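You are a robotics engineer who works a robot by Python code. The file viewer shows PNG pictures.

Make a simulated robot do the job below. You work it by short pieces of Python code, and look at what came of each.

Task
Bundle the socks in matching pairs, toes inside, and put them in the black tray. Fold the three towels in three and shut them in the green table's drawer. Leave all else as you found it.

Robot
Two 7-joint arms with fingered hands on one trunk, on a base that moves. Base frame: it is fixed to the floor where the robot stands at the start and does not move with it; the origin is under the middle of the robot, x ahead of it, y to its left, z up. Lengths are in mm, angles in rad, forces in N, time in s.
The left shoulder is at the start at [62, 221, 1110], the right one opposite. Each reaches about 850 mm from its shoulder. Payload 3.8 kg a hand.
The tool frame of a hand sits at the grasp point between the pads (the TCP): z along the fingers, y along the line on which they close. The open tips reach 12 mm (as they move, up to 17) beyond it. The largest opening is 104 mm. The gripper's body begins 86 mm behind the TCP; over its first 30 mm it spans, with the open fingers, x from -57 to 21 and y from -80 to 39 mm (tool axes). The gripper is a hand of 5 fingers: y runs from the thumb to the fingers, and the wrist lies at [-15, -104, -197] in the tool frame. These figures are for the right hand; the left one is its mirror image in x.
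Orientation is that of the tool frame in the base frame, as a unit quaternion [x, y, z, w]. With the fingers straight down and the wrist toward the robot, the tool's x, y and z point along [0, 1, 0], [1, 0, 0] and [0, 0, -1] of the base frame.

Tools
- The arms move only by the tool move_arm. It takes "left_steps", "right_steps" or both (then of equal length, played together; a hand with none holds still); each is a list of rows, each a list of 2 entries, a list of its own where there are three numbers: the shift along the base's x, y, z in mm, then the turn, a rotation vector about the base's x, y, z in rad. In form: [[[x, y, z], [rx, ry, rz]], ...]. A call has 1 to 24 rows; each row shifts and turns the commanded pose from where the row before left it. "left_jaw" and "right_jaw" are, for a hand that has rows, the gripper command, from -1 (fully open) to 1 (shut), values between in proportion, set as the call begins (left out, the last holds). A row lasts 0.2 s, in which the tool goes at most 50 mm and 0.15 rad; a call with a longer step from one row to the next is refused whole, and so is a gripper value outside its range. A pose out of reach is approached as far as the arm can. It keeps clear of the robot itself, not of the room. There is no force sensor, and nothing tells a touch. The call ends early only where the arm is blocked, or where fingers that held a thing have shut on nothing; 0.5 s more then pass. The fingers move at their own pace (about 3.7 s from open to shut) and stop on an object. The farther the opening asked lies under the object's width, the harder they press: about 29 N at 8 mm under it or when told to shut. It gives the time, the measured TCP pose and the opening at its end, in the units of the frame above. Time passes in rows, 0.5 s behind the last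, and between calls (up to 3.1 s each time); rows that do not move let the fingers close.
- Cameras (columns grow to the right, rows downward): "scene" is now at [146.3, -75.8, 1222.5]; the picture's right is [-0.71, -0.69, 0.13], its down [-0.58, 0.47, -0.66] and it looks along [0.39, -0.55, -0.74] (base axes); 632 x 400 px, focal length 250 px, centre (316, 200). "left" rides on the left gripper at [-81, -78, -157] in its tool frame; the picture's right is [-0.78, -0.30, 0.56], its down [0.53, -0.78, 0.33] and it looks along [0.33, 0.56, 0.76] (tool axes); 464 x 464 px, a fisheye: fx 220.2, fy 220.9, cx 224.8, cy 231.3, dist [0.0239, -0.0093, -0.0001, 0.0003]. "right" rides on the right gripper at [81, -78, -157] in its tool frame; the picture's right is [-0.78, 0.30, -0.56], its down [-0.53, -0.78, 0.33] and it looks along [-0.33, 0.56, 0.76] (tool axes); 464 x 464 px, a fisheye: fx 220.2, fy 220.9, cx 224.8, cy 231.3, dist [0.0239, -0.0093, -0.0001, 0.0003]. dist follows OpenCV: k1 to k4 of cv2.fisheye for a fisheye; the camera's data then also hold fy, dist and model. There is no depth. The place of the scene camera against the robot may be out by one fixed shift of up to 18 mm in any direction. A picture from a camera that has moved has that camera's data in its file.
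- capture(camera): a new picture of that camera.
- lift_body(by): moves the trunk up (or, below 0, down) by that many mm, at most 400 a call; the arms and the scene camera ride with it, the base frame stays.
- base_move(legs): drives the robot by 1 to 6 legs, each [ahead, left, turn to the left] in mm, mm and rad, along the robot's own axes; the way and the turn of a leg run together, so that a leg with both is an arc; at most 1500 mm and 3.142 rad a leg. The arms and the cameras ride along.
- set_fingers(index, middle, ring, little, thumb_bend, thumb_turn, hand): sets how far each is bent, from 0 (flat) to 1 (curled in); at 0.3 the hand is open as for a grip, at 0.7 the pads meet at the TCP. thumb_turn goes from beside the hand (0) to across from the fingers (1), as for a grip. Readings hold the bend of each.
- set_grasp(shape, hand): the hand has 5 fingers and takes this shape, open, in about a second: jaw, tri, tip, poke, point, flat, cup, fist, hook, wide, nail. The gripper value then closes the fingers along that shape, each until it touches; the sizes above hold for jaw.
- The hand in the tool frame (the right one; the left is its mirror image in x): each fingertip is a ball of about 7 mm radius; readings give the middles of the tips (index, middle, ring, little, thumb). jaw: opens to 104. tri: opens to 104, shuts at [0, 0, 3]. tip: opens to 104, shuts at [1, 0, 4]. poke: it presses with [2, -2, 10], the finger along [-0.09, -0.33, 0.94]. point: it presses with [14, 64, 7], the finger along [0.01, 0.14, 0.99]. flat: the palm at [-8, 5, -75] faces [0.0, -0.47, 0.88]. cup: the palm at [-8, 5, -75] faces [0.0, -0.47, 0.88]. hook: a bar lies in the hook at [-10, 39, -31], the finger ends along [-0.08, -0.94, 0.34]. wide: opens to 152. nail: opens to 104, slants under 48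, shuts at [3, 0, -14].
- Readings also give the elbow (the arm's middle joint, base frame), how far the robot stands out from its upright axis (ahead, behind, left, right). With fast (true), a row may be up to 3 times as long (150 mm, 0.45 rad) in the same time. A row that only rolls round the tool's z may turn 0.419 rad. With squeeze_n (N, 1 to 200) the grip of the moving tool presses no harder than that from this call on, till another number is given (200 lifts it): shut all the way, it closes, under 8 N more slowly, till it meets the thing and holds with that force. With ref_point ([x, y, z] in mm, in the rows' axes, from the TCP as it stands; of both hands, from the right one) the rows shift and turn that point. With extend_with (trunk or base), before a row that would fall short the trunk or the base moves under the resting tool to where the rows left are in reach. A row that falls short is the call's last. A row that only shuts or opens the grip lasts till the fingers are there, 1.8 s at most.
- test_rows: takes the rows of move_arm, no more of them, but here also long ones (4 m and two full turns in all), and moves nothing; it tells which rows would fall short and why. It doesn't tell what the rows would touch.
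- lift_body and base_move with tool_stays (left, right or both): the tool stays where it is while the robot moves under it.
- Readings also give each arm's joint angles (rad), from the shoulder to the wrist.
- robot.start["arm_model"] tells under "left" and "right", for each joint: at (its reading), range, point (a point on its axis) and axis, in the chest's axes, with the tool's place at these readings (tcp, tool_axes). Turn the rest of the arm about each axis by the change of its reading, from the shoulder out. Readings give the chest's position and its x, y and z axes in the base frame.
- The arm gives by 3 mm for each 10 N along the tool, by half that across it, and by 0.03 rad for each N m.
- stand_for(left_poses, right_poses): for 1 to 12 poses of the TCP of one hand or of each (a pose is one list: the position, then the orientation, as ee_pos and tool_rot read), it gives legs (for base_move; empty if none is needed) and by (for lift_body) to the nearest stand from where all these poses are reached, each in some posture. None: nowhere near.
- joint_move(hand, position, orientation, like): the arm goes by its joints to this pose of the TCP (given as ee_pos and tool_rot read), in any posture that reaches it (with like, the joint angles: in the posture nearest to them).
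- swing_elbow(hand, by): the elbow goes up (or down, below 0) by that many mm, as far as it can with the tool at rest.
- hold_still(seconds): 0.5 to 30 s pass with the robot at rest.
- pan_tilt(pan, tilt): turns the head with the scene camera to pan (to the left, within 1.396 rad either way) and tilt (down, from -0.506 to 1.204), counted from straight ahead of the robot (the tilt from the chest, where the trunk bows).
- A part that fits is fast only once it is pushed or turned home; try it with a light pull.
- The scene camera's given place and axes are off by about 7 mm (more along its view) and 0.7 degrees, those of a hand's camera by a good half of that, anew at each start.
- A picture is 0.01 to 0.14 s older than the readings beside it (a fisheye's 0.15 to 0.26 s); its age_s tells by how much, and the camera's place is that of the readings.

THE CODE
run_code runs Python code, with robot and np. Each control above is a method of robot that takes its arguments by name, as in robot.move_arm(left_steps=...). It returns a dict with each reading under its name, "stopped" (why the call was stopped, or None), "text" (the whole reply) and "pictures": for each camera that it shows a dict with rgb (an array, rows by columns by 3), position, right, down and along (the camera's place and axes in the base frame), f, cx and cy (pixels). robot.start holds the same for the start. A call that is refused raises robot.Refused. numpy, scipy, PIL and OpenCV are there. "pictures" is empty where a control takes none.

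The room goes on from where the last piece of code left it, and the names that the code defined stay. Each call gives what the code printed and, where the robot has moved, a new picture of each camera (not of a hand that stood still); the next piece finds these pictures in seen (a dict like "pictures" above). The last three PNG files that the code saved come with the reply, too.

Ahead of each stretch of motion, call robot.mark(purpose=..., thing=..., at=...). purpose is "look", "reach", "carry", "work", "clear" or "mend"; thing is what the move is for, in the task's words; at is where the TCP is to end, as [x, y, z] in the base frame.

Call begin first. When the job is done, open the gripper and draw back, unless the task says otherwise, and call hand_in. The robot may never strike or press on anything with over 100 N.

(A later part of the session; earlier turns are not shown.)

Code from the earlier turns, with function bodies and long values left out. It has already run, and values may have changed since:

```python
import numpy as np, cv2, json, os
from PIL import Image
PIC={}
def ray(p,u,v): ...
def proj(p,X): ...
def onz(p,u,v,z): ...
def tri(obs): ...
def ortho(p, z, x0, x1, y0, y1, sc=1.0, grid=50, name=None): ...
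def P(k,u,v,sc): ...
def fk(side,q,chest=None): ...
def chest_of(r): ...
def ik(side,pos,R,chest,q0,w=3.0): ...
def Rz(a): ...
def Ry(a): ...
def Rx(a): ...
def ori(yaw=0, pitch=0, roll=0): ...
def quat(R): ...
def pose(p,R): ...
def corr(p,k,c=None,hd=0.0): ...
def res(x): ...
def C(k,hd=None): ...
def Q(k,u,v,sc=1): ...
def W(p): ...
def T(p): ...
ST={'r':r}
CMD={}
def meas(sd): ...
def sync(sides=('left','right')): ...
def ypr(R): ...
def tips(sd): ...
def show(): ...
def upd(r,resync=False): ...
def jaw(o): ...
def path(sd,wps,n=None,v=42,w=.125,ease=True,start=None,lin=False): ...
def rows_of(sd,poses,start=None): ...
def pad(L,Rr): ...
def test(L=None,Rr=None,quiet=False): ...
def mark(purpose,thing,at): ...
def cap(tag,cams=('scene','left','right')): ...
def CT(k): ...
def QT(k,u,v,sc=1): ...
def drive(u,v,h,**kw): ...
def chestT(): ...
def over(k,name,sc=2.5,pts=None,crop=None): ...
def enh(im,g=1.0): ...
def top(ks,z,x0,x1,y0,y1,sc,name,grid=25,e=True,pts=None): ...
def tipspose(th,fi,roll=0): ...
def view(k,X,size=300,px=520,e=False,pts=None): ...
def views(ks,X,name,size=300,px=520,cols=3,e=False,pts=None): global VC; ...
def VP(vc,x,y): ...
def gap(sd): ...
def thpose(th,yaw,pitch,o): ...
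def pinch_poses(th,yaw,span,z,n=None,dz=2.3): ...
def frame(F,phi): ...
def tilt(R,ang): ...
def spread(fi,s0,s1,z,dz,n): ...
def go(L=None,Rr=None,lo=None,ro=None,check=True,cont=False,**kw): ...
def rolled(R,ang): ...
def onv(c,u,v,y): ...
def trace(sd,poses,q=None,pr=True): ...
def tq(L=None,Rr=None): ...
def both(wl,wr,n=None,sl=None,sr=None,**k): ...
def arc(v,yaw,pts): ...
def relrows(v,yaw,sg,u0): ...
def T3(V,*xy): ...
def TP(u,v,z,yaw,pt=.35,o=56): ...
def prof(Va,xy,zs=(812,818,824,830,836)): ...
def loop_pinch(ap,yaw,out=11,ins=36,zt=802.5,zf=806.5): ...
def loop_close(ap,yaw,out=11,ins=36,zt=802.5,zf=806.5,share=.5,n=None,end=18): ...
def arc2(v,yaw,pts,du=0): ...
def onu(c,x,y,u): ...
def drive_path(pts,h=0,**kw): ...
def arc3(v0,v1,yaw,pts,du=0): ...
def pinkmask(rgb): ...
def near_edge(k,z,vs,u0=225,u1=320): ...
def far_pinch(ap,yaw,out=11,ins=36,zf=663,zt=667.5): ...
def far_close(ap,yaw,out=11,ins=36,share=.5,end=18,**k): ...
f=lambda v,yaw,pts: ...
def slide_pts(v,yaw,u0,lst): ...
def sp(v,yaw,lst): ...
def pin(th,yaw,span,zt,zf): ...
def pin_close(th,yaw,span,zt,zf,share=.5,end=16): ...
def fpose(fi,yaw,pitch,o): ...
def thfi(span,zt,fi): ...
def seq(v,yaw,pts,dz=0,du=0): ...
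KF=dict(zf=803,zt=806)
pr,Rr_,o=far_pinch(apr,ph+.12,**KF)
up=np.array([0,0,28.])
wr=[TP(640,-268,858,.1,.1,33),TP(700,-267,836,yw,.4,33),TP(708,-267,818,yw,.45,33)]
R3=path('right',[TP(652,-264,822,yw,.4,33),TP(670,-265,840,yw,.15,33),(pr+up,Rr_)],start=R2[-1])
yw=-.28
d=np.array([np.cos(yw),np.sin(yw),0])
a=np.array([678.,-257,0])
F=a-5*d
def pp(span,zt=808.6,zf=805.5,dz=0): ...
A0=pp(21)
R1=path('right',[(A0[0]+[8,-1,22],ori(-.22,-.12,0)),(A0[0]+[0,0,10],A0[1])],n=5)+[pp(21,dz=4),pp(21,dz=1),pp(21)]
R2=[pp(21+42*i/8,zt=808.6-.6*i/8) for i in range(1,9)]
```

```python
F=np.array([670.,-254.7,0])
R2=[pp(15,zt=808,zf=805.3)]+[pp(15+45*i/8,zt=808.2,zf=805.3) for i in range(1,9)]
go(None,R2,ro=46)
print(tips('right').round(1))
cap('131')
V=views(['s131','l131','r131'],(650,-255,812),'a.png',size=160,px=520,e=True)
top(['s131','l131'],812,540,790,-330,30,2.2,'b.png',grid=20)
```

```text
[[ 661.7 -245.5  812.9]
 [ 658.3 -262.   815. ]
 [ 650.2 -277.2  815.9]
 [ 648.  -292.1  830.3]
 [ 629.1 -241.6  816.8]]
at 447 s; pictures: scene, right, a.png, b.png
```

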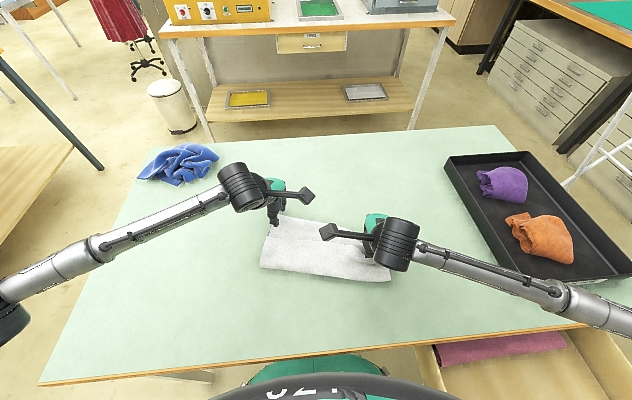

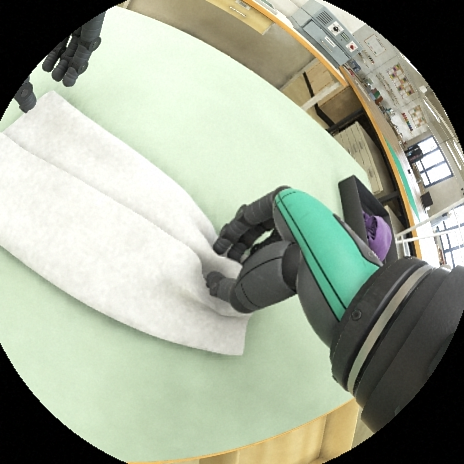

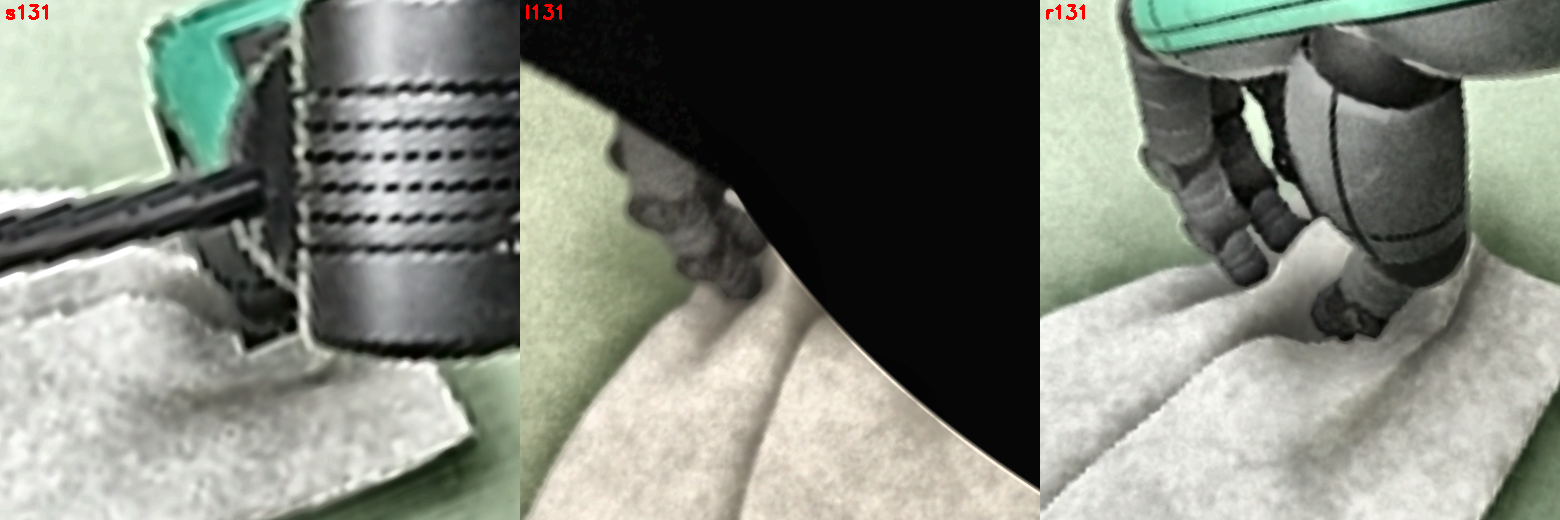

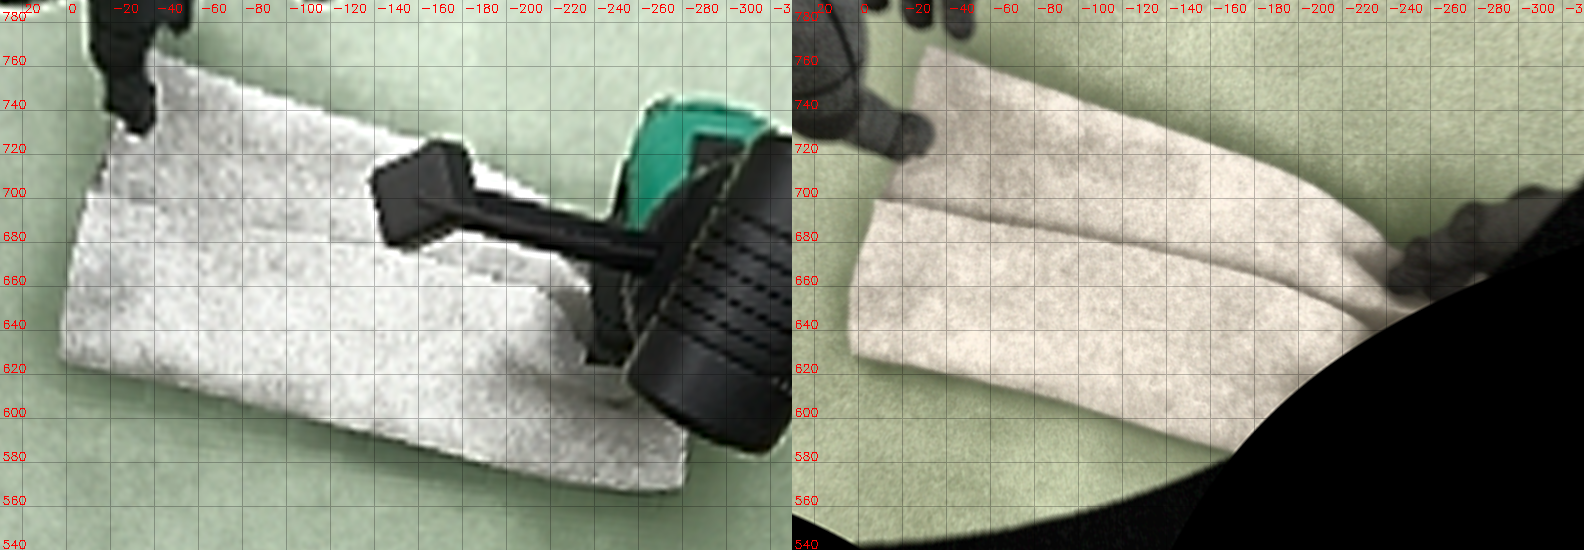

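```python
r=robot.capture(camera='right');print([k for k in r.keys()][:40])
upd(r) if 'right_fingertips' in r else None
show();print(tips('right').round(1))
cap('132')
V=views(['r131','r132'],(650,-255,812),'a.png',size=130,px=700,cols=2,e=True,pts=list(tips('right')))
```

```text
['stopped', 'text', 'taken', 'pictures']
t 446.5 stopped None robot(T) [275. -92.] -0.007 chest [248.4, -119.1, 1251.8] out [530.0, 370.0, 440.0, 490.0]
left [741.7 -44.5 843.1] ypr [-0.222 -0.063 -0.002] err [ 0.7 -1.2  0.1] open 33.4 bend [0.57, 0.57, 0.57, 0.57, 0.57, 1.0] tipz [830.2 830.3 835.  847.1 834.4] q [0.792, 0.607, -1.215, 1.806, 0.429, -1.194, 0.958] elb [ 482.  269. 1069.]
right [ 642.2 -246.   818.4] ypr [-0.282 -0.049 -0.001] err [0.9 0.4 1.2] open 24.0 bend [0.62, 0.6, 0.63, 0.63, 0.63, 1.0] tipz [805.9 808.  808.9 823.3 809.8] q [0.342, 0.822, -1.004, 2.149, 0.084, -1.445, 1.395] elb [ 375. -512. 1047.]
[[ 661.7 -245.5  812.9]
 [ 658.3 -262.   815. ]
 [ 650.2 -277.2  815.9]
 [ 648.  -292.1  830.3]
 [ 629.1 -241.6  816.8]]
at 447 s; pictures: a.png
```

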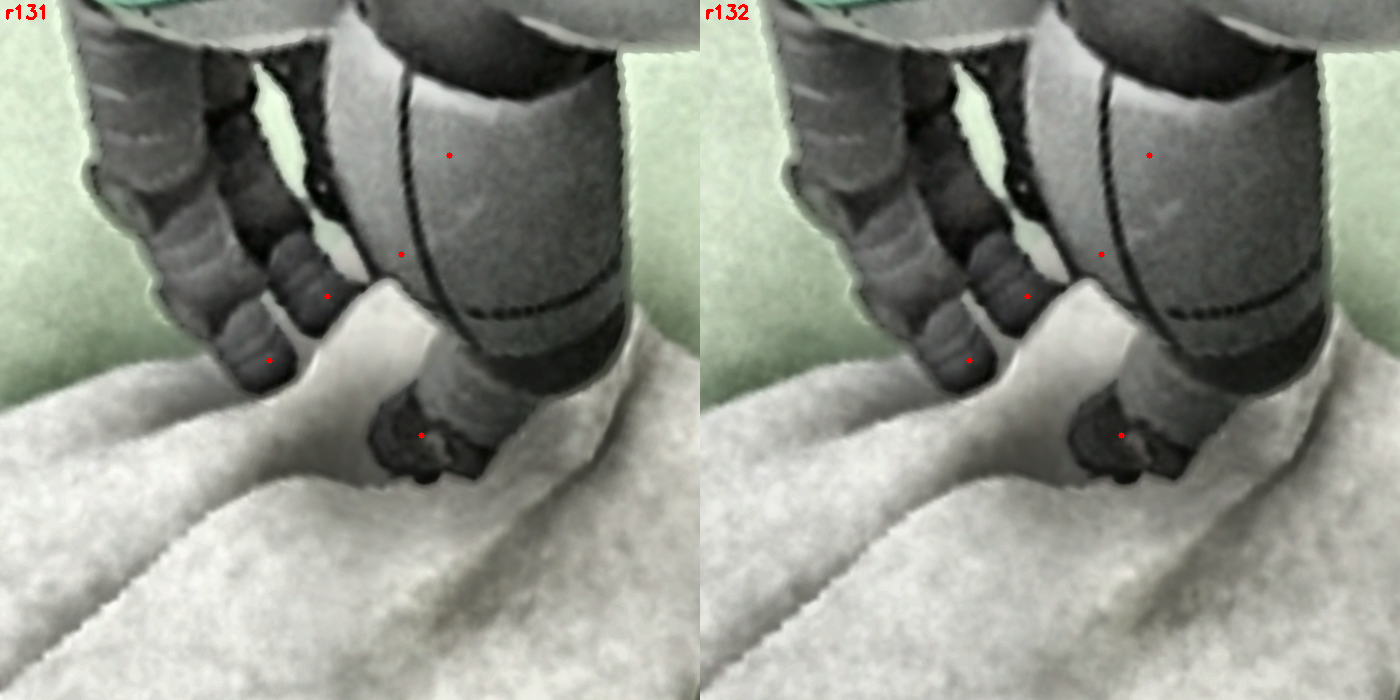

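```python
yr=-.22;yl=-.47
apl=(759,-60);apr=(677,-258)
pl,Rl,o=far_pinch(apl,yl,**KF);pr,Rr_,_=far_pinch(apr,yr,**KF)
def tp2(th,yaw,span,zt,zf): 
    p,R,_=pin(th,yaw,span,zt,zf);return p,R
thr=np.array(apr)-36*np.array([np.cos(yr),np.sin(yr)]);print(thr)
R1=[tp2((629.5,-242),-.28,34,811,812),tp2((630,-242),-.27,37,812.5,819),tp2((633,-244),-.26,42,813,824),tp2((637,-247),-.24,47,813,825),tp2(thr,yr,47,813,824),tp2(thr,yr,47,812,818)]
L1=path('left',[(pl+[0,0,16],Rl)],n=len(R1))
print(tq(L1,R1)['text'][:100])
mark('reach','white towel',pr)
go(L1,R1,lo=o,ro=o)
show();cap('133')
V=views(['r133','l133'],(660,-255,812),'a.png',size=150,px=600,cols=2,e=True)
top(['l133','r133'],810,580,800,-330,10,2.2,'b.png',grid=20)
```

```text
[ 641.86769182 -250.14373357]
every row is in reach
left fingertips at the last pose, as now bent (base frame): [[755.0, -147.0, 8
t 448.5 stopped None robot(T) [275. -92.] -0.007 chest [248.5, -119.3, 1251.8] out [540.0, 370.0, 440.0, 500.0]
left [748.7 -55.4 831.3] ypr [-0.47  -0.064  0.001] err [ 0.7 -1.   0.3] open 33.4 bend [0.57, 0.57, 0.57, 0.57, 0.57, 1.0] tipz [818.4 818.5 823.2 835.4 822.7] q [0.833, 0.604, -1.25, 1.723, 0.571, -1.025, 0.682] elb [ 489.  269. 1075.]
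right [ 664.9 -254.6  825.8] ypr [-0.218  0.129 -0.002] err [0.5 0.6 0.3] open 32.4 bend [0.58, 0.57, 0.57, 0.57, 0.58, 1.0] tipz [817.  818.4 821.1 834.6 812.5] q [0.349, 0.873, -1.063, 2.154, -0.106, -1.34, 1.44] elb [ 372. -523. 1056.]
at 449 s; pictures: scene, right, left, a.png, b.png
```

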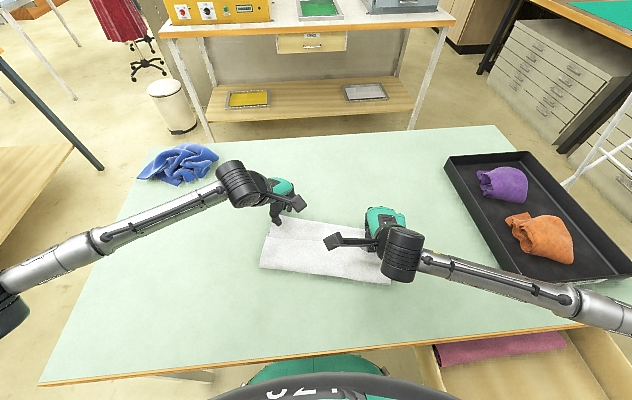

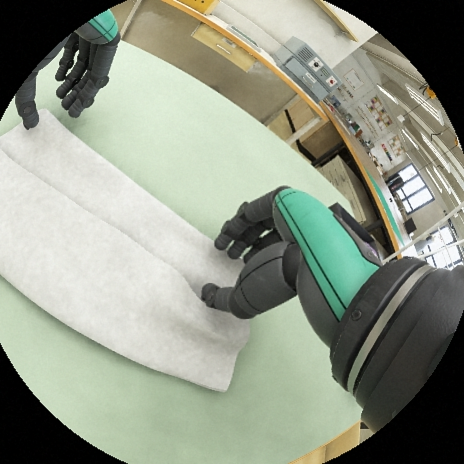

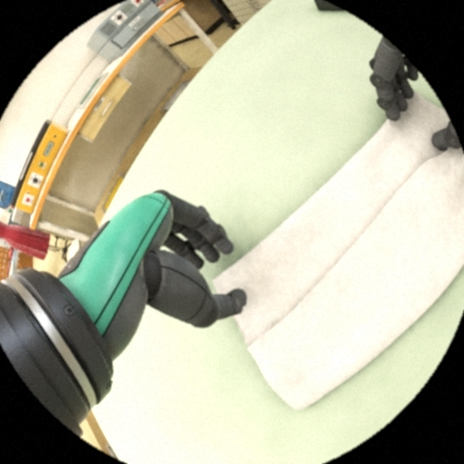

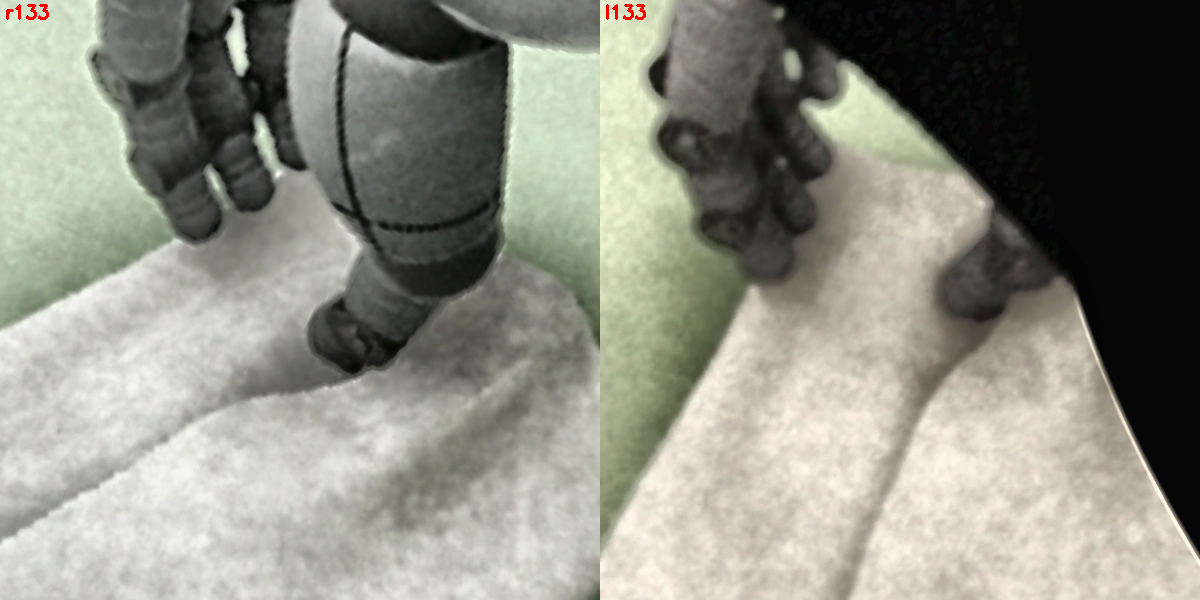

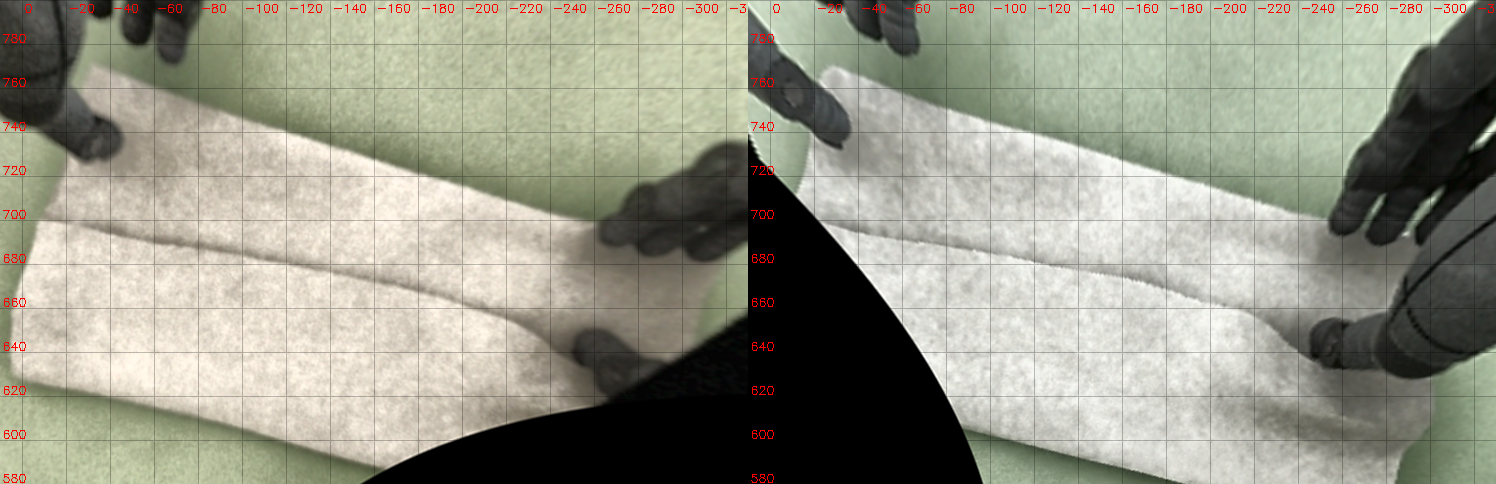

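```python
yr=-.16;yl=-.44
apl=(758,-62);apr=(698,-267)
pl,Rl,o=far_pinch(apl,yl,**KF);pr,Rr_,_=far_pinch(apr,yr,**KF)
thr=np.array(apr)-36*np.array([np.cos(yr),np.sin(yr)]);print(thr)
R1=[tp2((650,-254),-.2,47,814,821),tp2((659,-259.5),-.17,47,814,818),tp2(thr,yr,47,812,811),tp2(thr,yr,47,808,805.5),(pr,Rr_)]
L1=[(pl+[0,0,dz],Rl) for dz in (15,12,7,2.5,0)]
Lc=far_close(apl,yl,**KF);Rc=far_close(apr,yr,**KF)
print(tq(L1+Lc,R1+Rc)['text'][:60])
mark('reach','white towel',pr)
go(L1,R1,lo=o,ro=o)
go(Lc+[Lc[-1]]*2,Rc+[Rc[-1]]*2,lo=0,ro=0)
show();print(gap('left'),gap('right'));cap('134')
Image.fromarray(np.hstack([PIC['l134']['rgb'],PIC['r134']['rgb']])).resize((1392,696)).save('b.png')
```

```text
[ 662.4598178  -261.26454456]
every row is in reach
left fingertips at the last pose, as n
t 452.1 stopped None robot(T) [275. -92.] -0.007 chest [247.8, -119.4, 1252.0] out [540.0, 370.0, 420.0, 500.0]
left [747.3 -59.  817.5] ypr [-0.439 -0.161 -0.003] err [ 0.  -2.   2.5] open 0.0 bend [0.7, 0.71, 0.72, 0.72, 0.68, 1.0] tipz [807.  806.4 811.  822.7 808.4] q [0.848, 0.534, -1.251, 1.627, 0.632, -1.094, 0.661] elb [ 498.  250. 1072.]
right [ 686.4 -263.7  816.1] ypr [-0.16  -0.163 -0.001] err [0.2 1.4 1.1] open 0.0 bend [0.69, 0.7, 0.72, 0.72, 0.7, 1.0] tipz [803.2 804.  809.1 820.8 807.1] q [0.49, 0.838, -0.979, 1.983, 0.377, -1.312, 1.162] elb [ 403. -517. 1064.]
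14.9 14.7
at 452 s; pictures: scene, right, left, b.png
```

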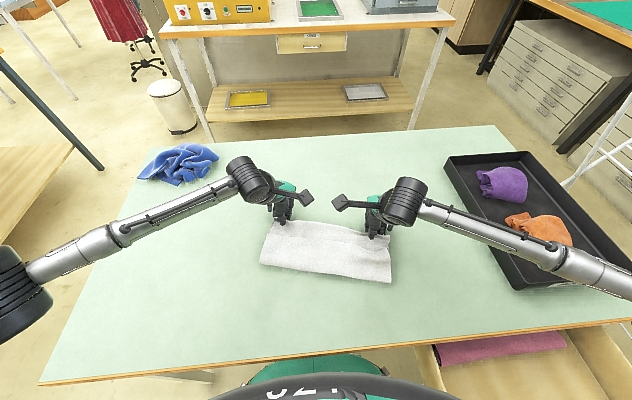

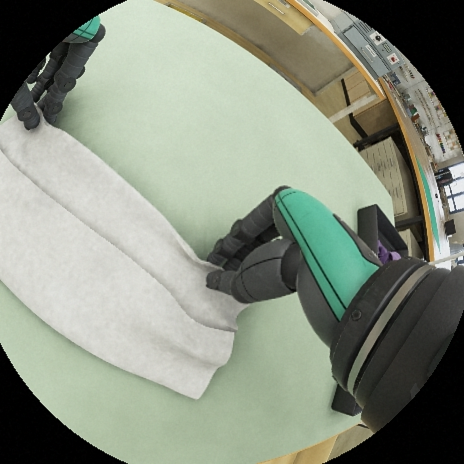

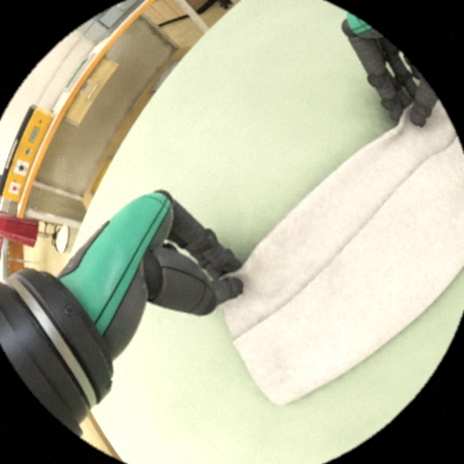

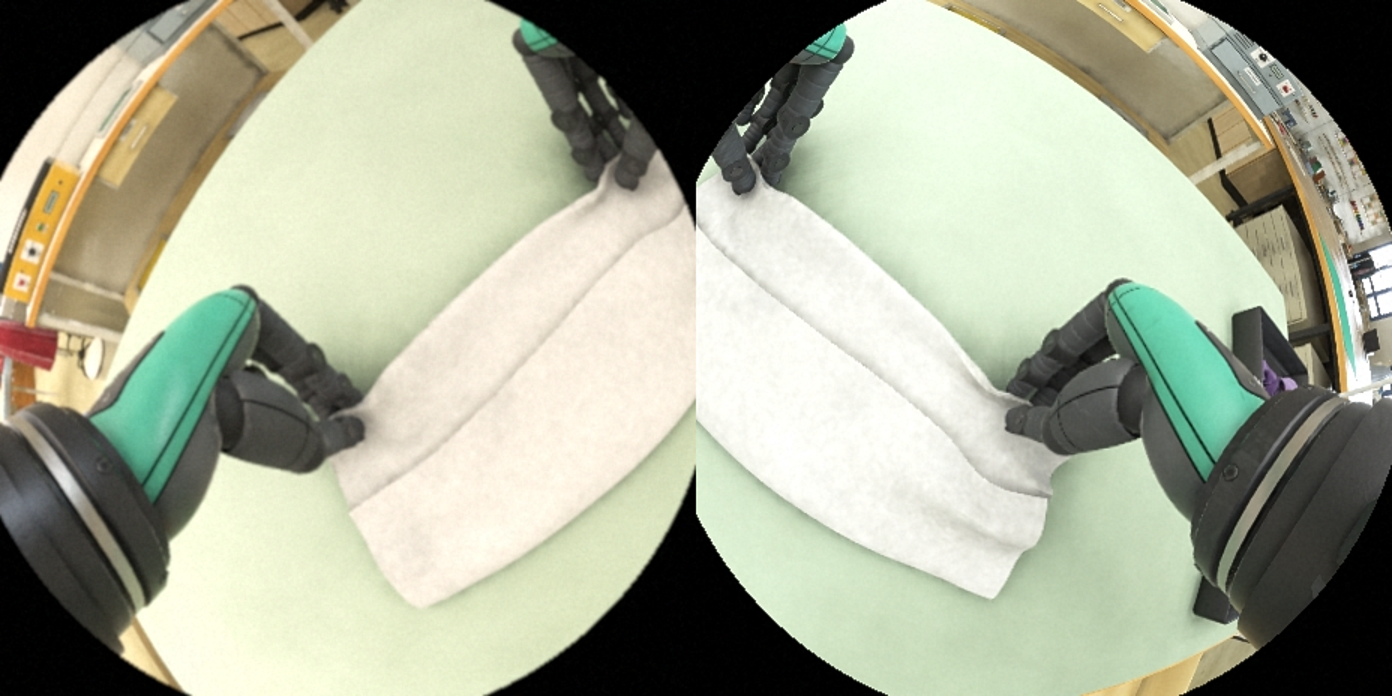

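```python
pL=CMD['left'][0];pR=CMD['right'][0];print(np.linalg.norm(pL-pR))
wl=[(pL+[-1,0,20],ori(-.43,-.12,0)),((742,-56,900),ori(-.33,-.05,0)),((745,-50,980),ori(-.2,0,0)),((755,-47,1040),ori(-.12,0,0))]
wr=[(pR+[0,1,20],ori(-.15,-.12,0)),((698,-264,900),ori(-.08,-.05,0)),((727,-262,980),ori(.04,0,0)),((755,-260,1040),ori(.12,0,0))]
L,Rr=both(wl,wr,v=30)
print(len(L),[round(float(np.linalg.norm(a[0]-b[0]))) for a,b in zip(L,Rr)],tq(L,Rr)['text'][:200])
mark('carry','white towel',wr[-1][0])
go(L,Rr)
show();print(gap('left'),gap('right'));cap('135')
V=views(['s135','l135','r135'],(755,-153,935),'a.png',size=420,px=520,e=True)
```

```text
216.92770425456249
10 [216, 215, 214, 212, 212, 212, 213, 213, 213, 213] every row is in reach
left fingertips at the last pose, as now bent (base frame): [[748.0, -129.0, 1036.0], [752.0, -113.0, 1036.0], [753.0, -95.0, 1040.0], [758.0, -82.0, 1052.0], [734.0, -119.0, 103
t 454.6 stopped None robot(T) [275. -92.] -0.007 chest [248.4, -119.3, 1252.4] out [530.0, 370.0, 430.0, 510.0]
left [ 755.9  -48.8 1040. ] ypr [-0.119 -0.001 -0.002] err [ 0.9 -1.8  0. ] open 0.0 bend [0.7, 0.71, 0.72, 0.72, 0.69, 1.0] tipz [1029.  1028.8 1033.5 1045.6 1029. ] q [1.07, 0.578, -1.031, 2.009, 0.653, -1.618, 1.007] elb [ 530.  264. 1129.]
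right [ 755.1 -259.5 1039.7] ypr [ 0.116 -0.001 -0.001] err [ 0.1  0.5 -0.3] open 0.0 bend [0.68, 0.7, 0.72, 0.72, 0.7, 1.0] tipz [1027.  1027.9 1032.6 1044.7 1028.4] q [0.88, 0.888, -0.785, 2.115, 0.782, -1.489, 0.801] elb [ 459. -529. 1131.]
14.5 14.1
at 456 s; pictures: scene, right, left, a.png
```

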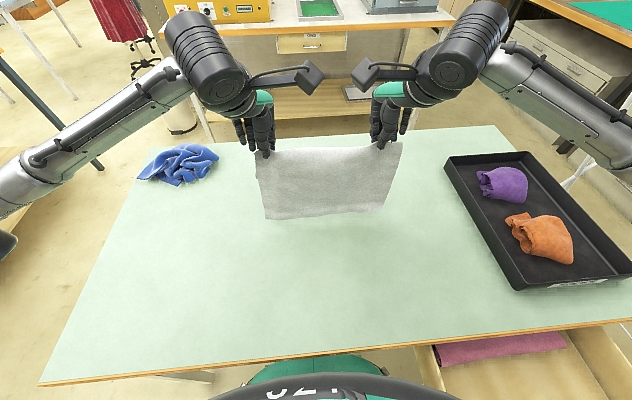

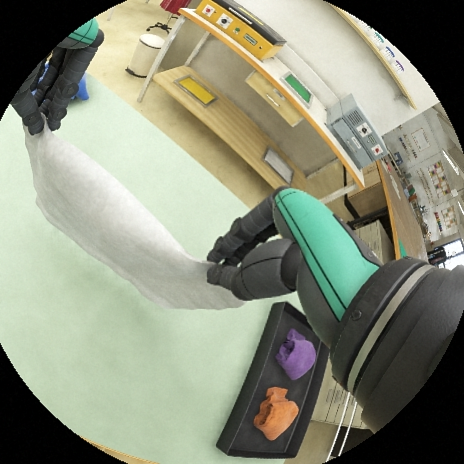

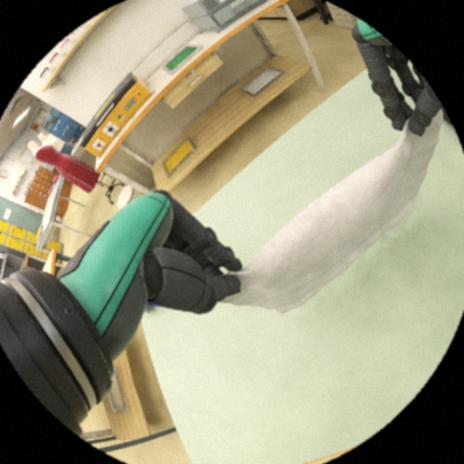

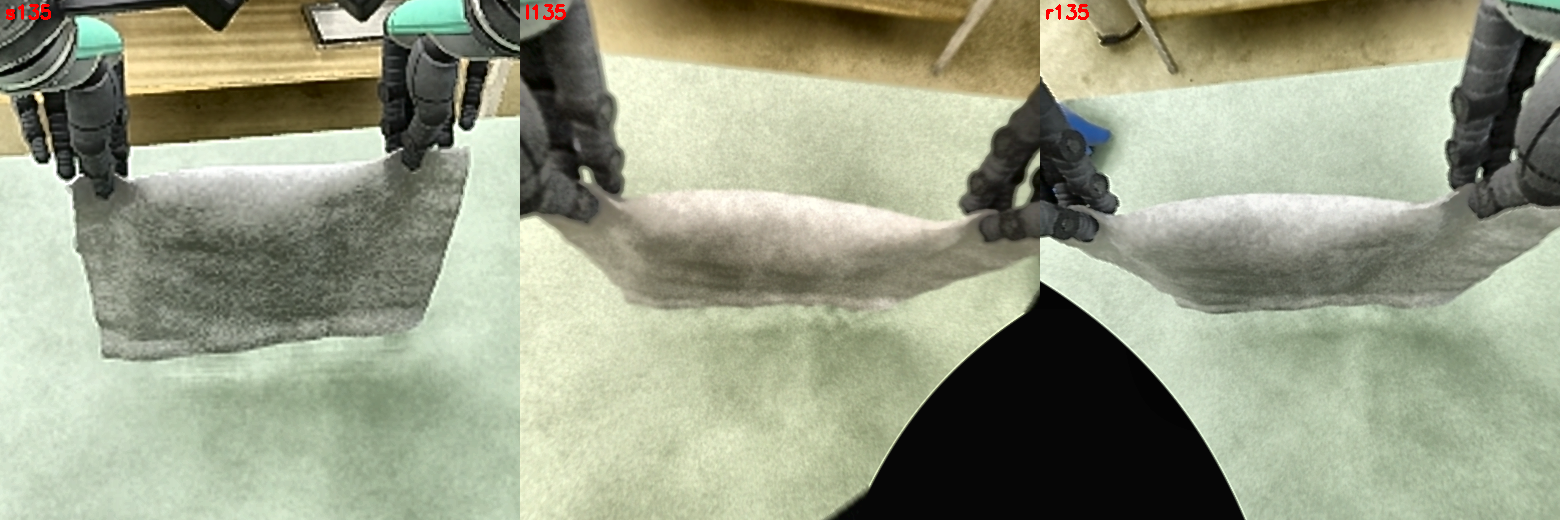

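```python
print(T3(V,(103,358),(628,302),(1180,305)));print(T3(V,(420,326),(900,299),(1448,303)))
V=views(['s135','l135','r135'],(750,-10,850),'a.png',size=160,px=520,e=True);Va=V
V=views(['s135','l135','r135'],(750,-295,850),'b.png',size=160,px=520,e=True);Vb=V
```

```text
(array([734.4, -15. , 852.5]), [0.7, 2.8, 3.3])
(array([ 736.8, -293.4,  848.4]), [3.4, 6.6, 6.9])
at 456 s; pictures: a.png, b.png
```

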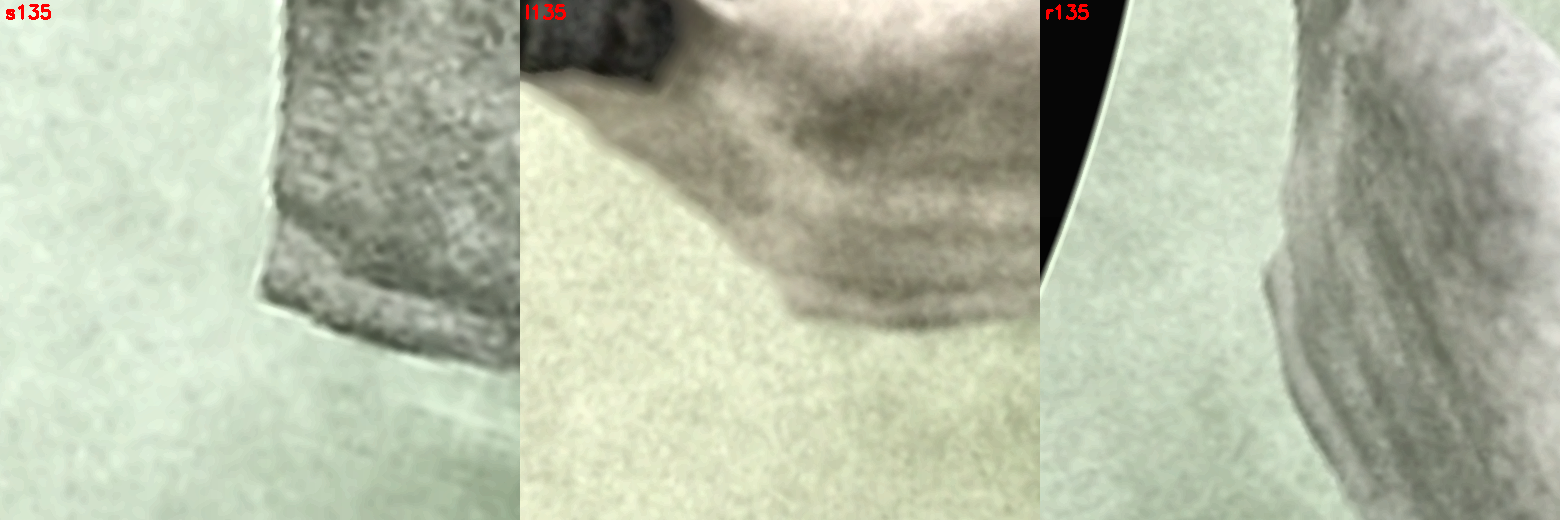

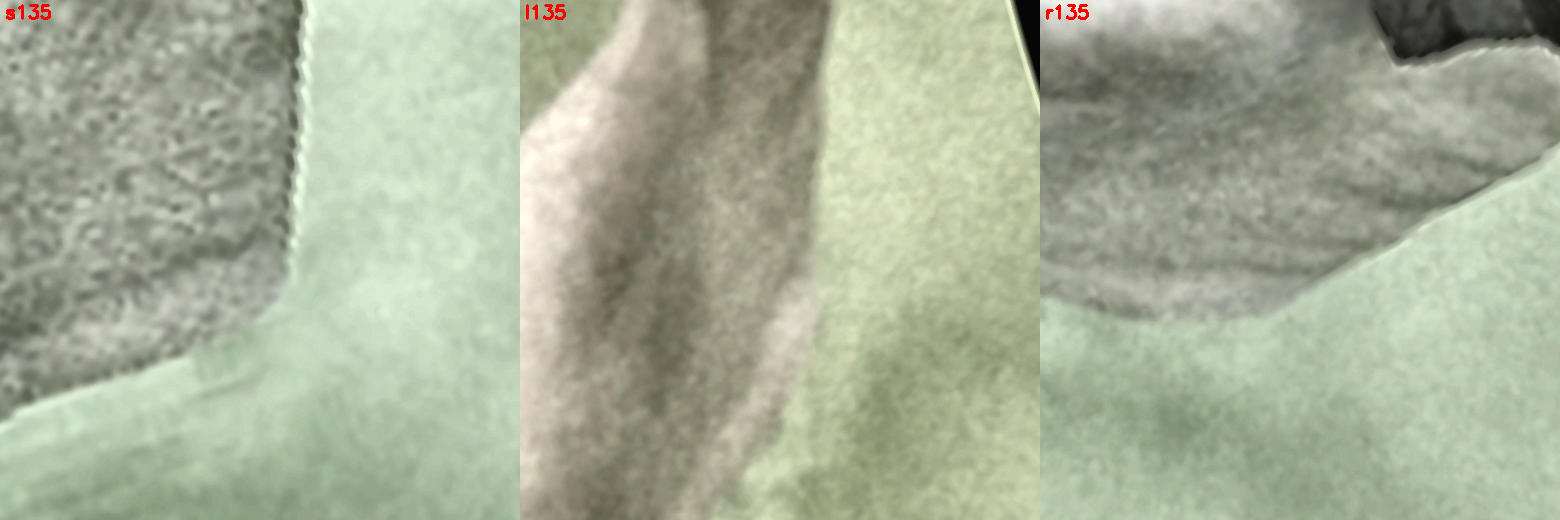

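```python
cap('136')
Va=views(['s136','l136','r136'],(750,-10,850),'a.png',size=160,px=520,e=True)
Vb=views(['s136','l136','r136'],(750,-295,850),'b.png',size=160,px=520,e=True)
V=views(['s136','l136','r136'],(755,-153,935),'c.png',size=420,px=520,e=True)
```

```text
at 456 s; pictures: a.png, b.png, c.png
```

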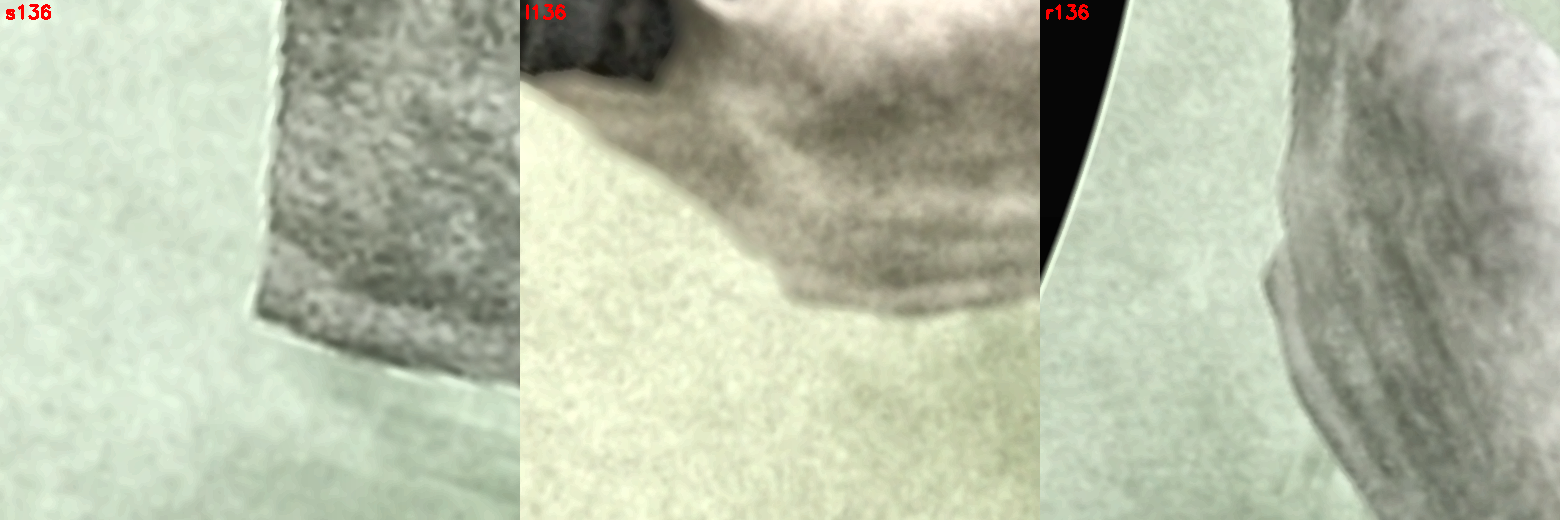

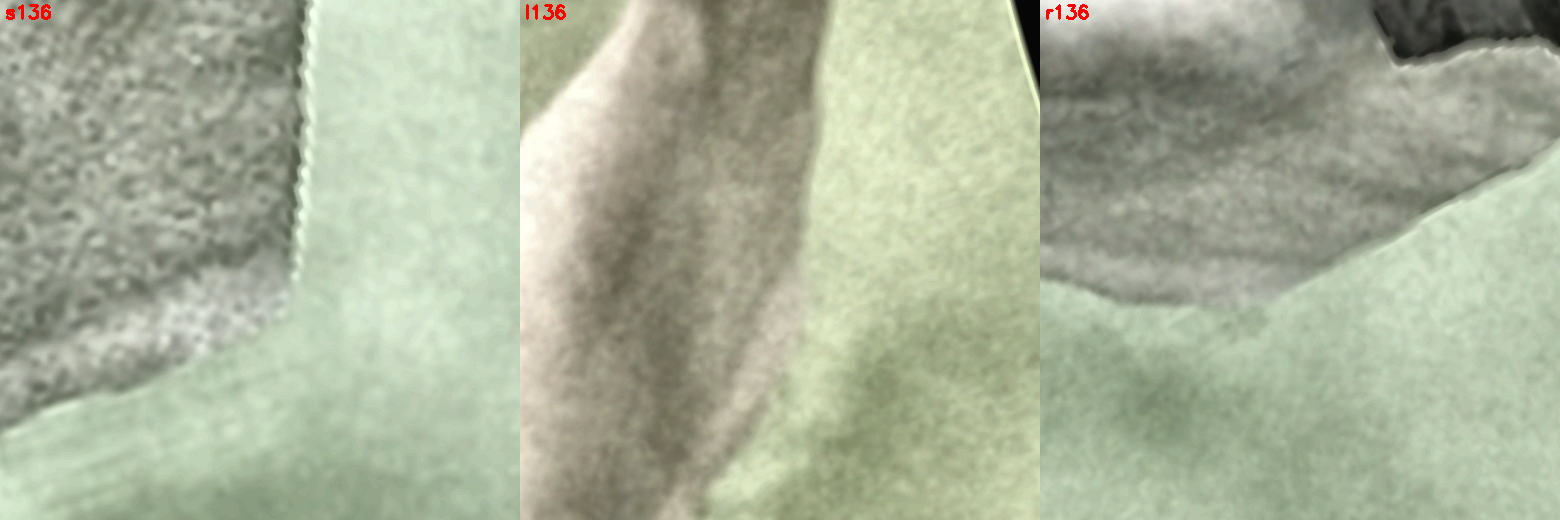

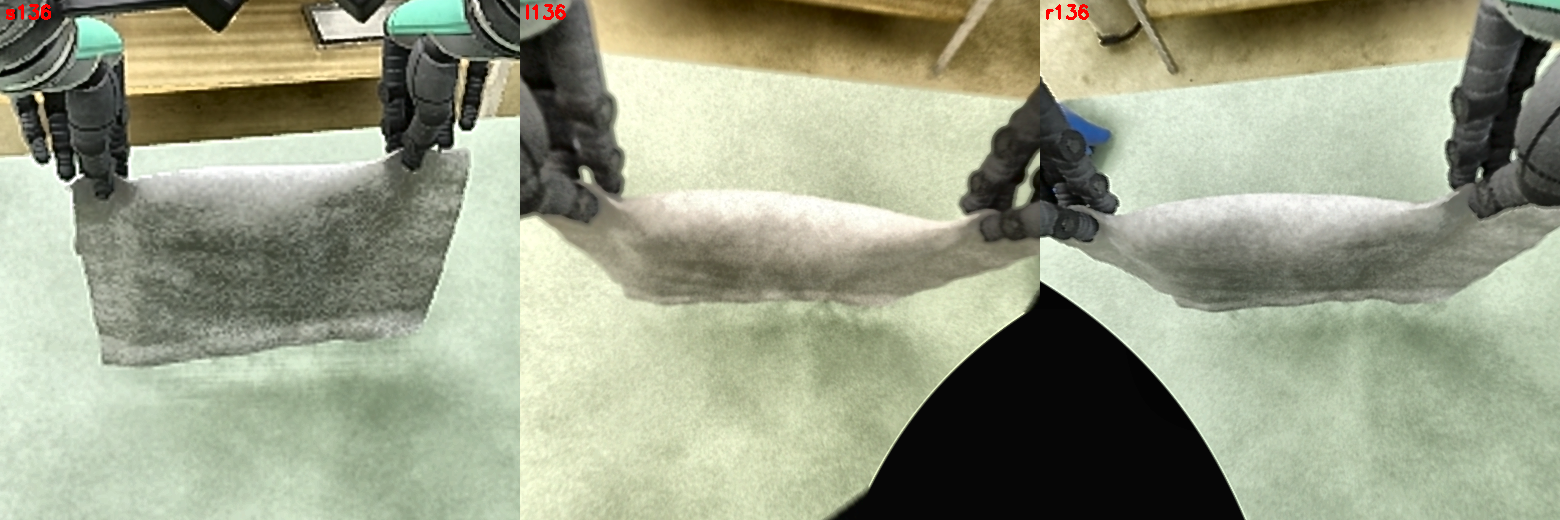

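```python
print(T3(Va,(257,317),(790,299),(1264,282)));print(T3(Vb,(287,315),(800,345),(1262,308)))
mark('carry','white towel',(428,-638,1040))
drive_path([(-52,-120),(-52,-470)])
upd(robot.pan_tilt(pan=-.1,tilt=1.0),True)
sync();show();print(gap('left'),gap('right'))
```

```text
(array([738.3, -10.3, 839.9]), [3.1, 1.1, 2.7])
(array([ 738.2, -289.9,  828.6]), [9.8, 8.9, 1.0])
t 462.5 stopped None robot(T) [ -51. -479.] -0.003 chest [-114.3, -468.9, 1252.3] out [530.0, 370.0, 430.0, 510.0]
left [ 429.6 -429.5 1040.1] ypr [-0.113 -0.001 -0.002] err [0. 0. 0.] open 0.0 bend [0.7, 0.71, 0.72, 0.72, 0.69, 1.0] tipz [1029.1 1028.9 1033.6 1045.7 1029.1] q [1.07, 0.579, -1.031, 2.009, 0.653, -1.618, 1.005] elb [ 202. -119. 1129.]
right [ 430.1 -640.6 1039.7] ypr [ 0.121 -0.    -0.003] err [0. 0. 0.] open 0.0 bend [0.68, 0.7, 0.72, 0.72, 0.7, 1.0] tipz [1027.  1027.9 1032.7 1044.7 1028.4] q [0.88, 0.887, -0.785, 2.115, 0.78, -1.489, 0.801] elb [ 134. -912. 1131.]
14.5 14.1
at 463 s; pictures: scene, right, left
```

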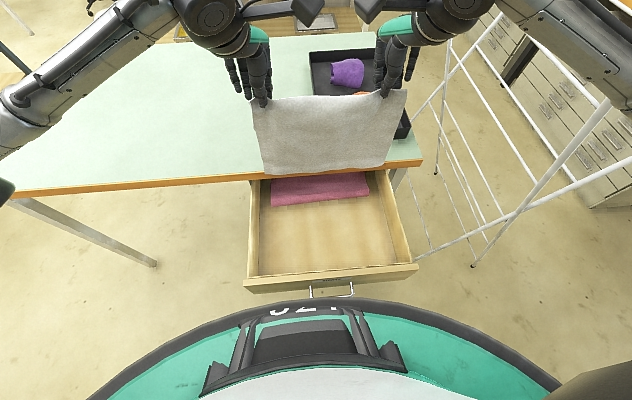

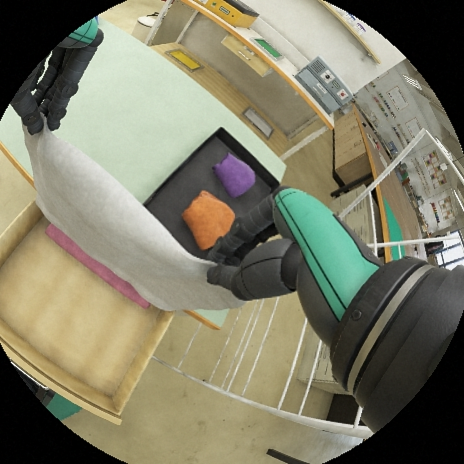

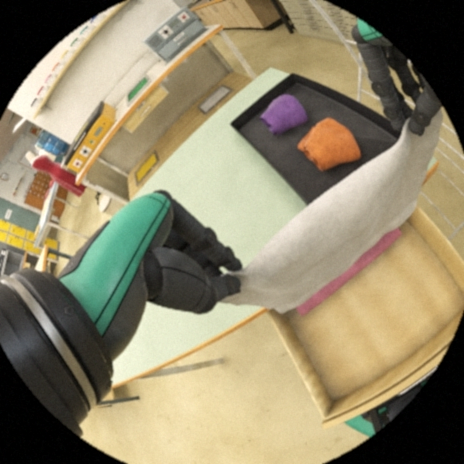

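```python
cap('137')
Va=views(['s137','l137','r137'],(415,-392,845),'a.png',size=160,px=520,e=True)
Vb=views(['s137','l137','r137'],(415,-675,845),'b.png',size=160,px=520,e=True)
top(['s137'],664,150,560,-760,-300,2,'c.png',grid=20)
```

```text
at 463 s; pictures: a.png, b.png, c.png
```

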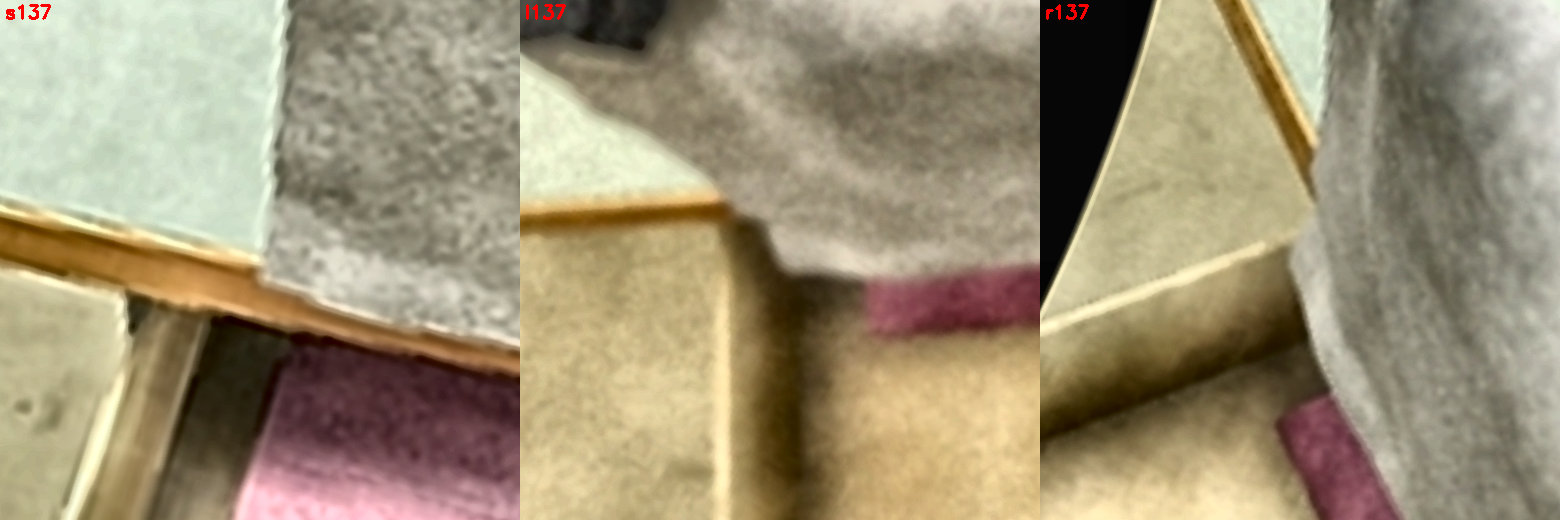

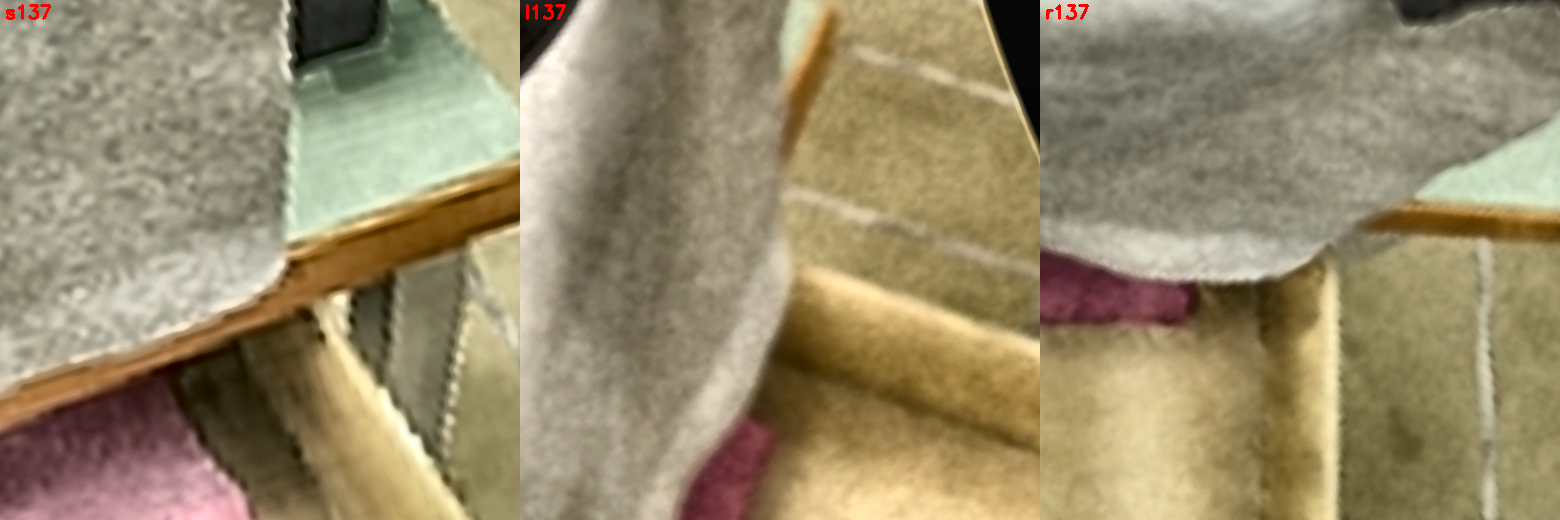

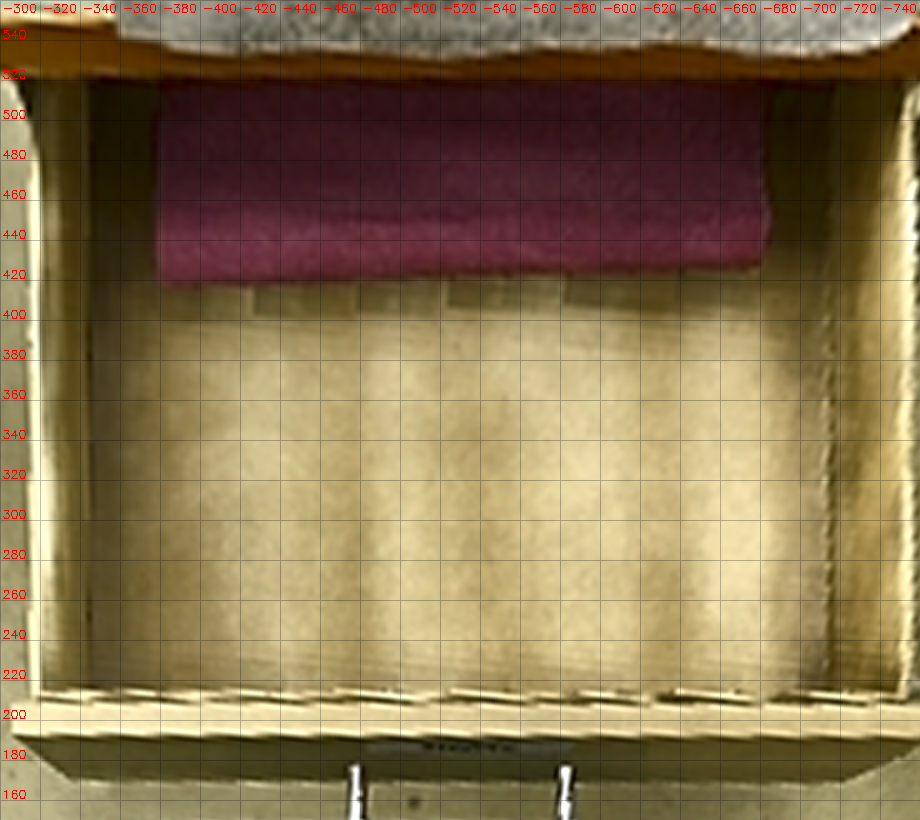

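```python
print(T3(Va,(266,280),(785,268),(1292,258)));print(T3(Vb,(281,272),(790,270),(1292,268)))
import re
print(type(ST), [k for k in ST])
```

```text
(array([ 412.2, -392.8,  842.6]), [3.2, 0.5, 3.2])
(array([ 412.8, -677.6,  837.4]), [3.7, 1.2, 2.9])
<class 'dict'> ['r']
at 463 s; pictures: none, as the robot has not moved
```

```python
def side(k,vv,u0,u1,z0,z1,sc=4,grid=10):
    c=CT(k);U,Z=np.meshgrid(np.arange(u0,u1,1/sc),np.arange(z1,z0,-1/sc))
    uv=proj(c,np.c_[U.ravel(),np.full(U.size,vv),Z.ravel()]).astype(np.float32)
    im=cv2.remap(enh(np.ascontiguousarray(c['rgb'])),uv[:,0].reshape(U.shape),uv[:,1].reshape(U.shape),cv2.INTER_CUBIC)
    for u in range(int(np.ceil(u0/grid))*grid,int(u1),grid):
        x=int((u-u0)*sc);im[:,x]=im[:,x]//2;cv2.putText(im,str(u),(x,12),0,.35,(255,0,0),1)
    for z in range(int(np.ceil(z0/grid))*grid,int(z1),grid):
        y=min(int((z1-z)*sc),im.shape[0]-1);im[y]=im[y]//2;cv2.putText(im,str(z),(0,y),0,.35,(255,0,0),1)
    return im
Image.fromarray(np.hstack([side('l137',-635,350,520,1010,1200),side('r137',-435,350,520,1010,1200)])).save('a.png')
```

```text
at 463 s; pictures: a.png
```

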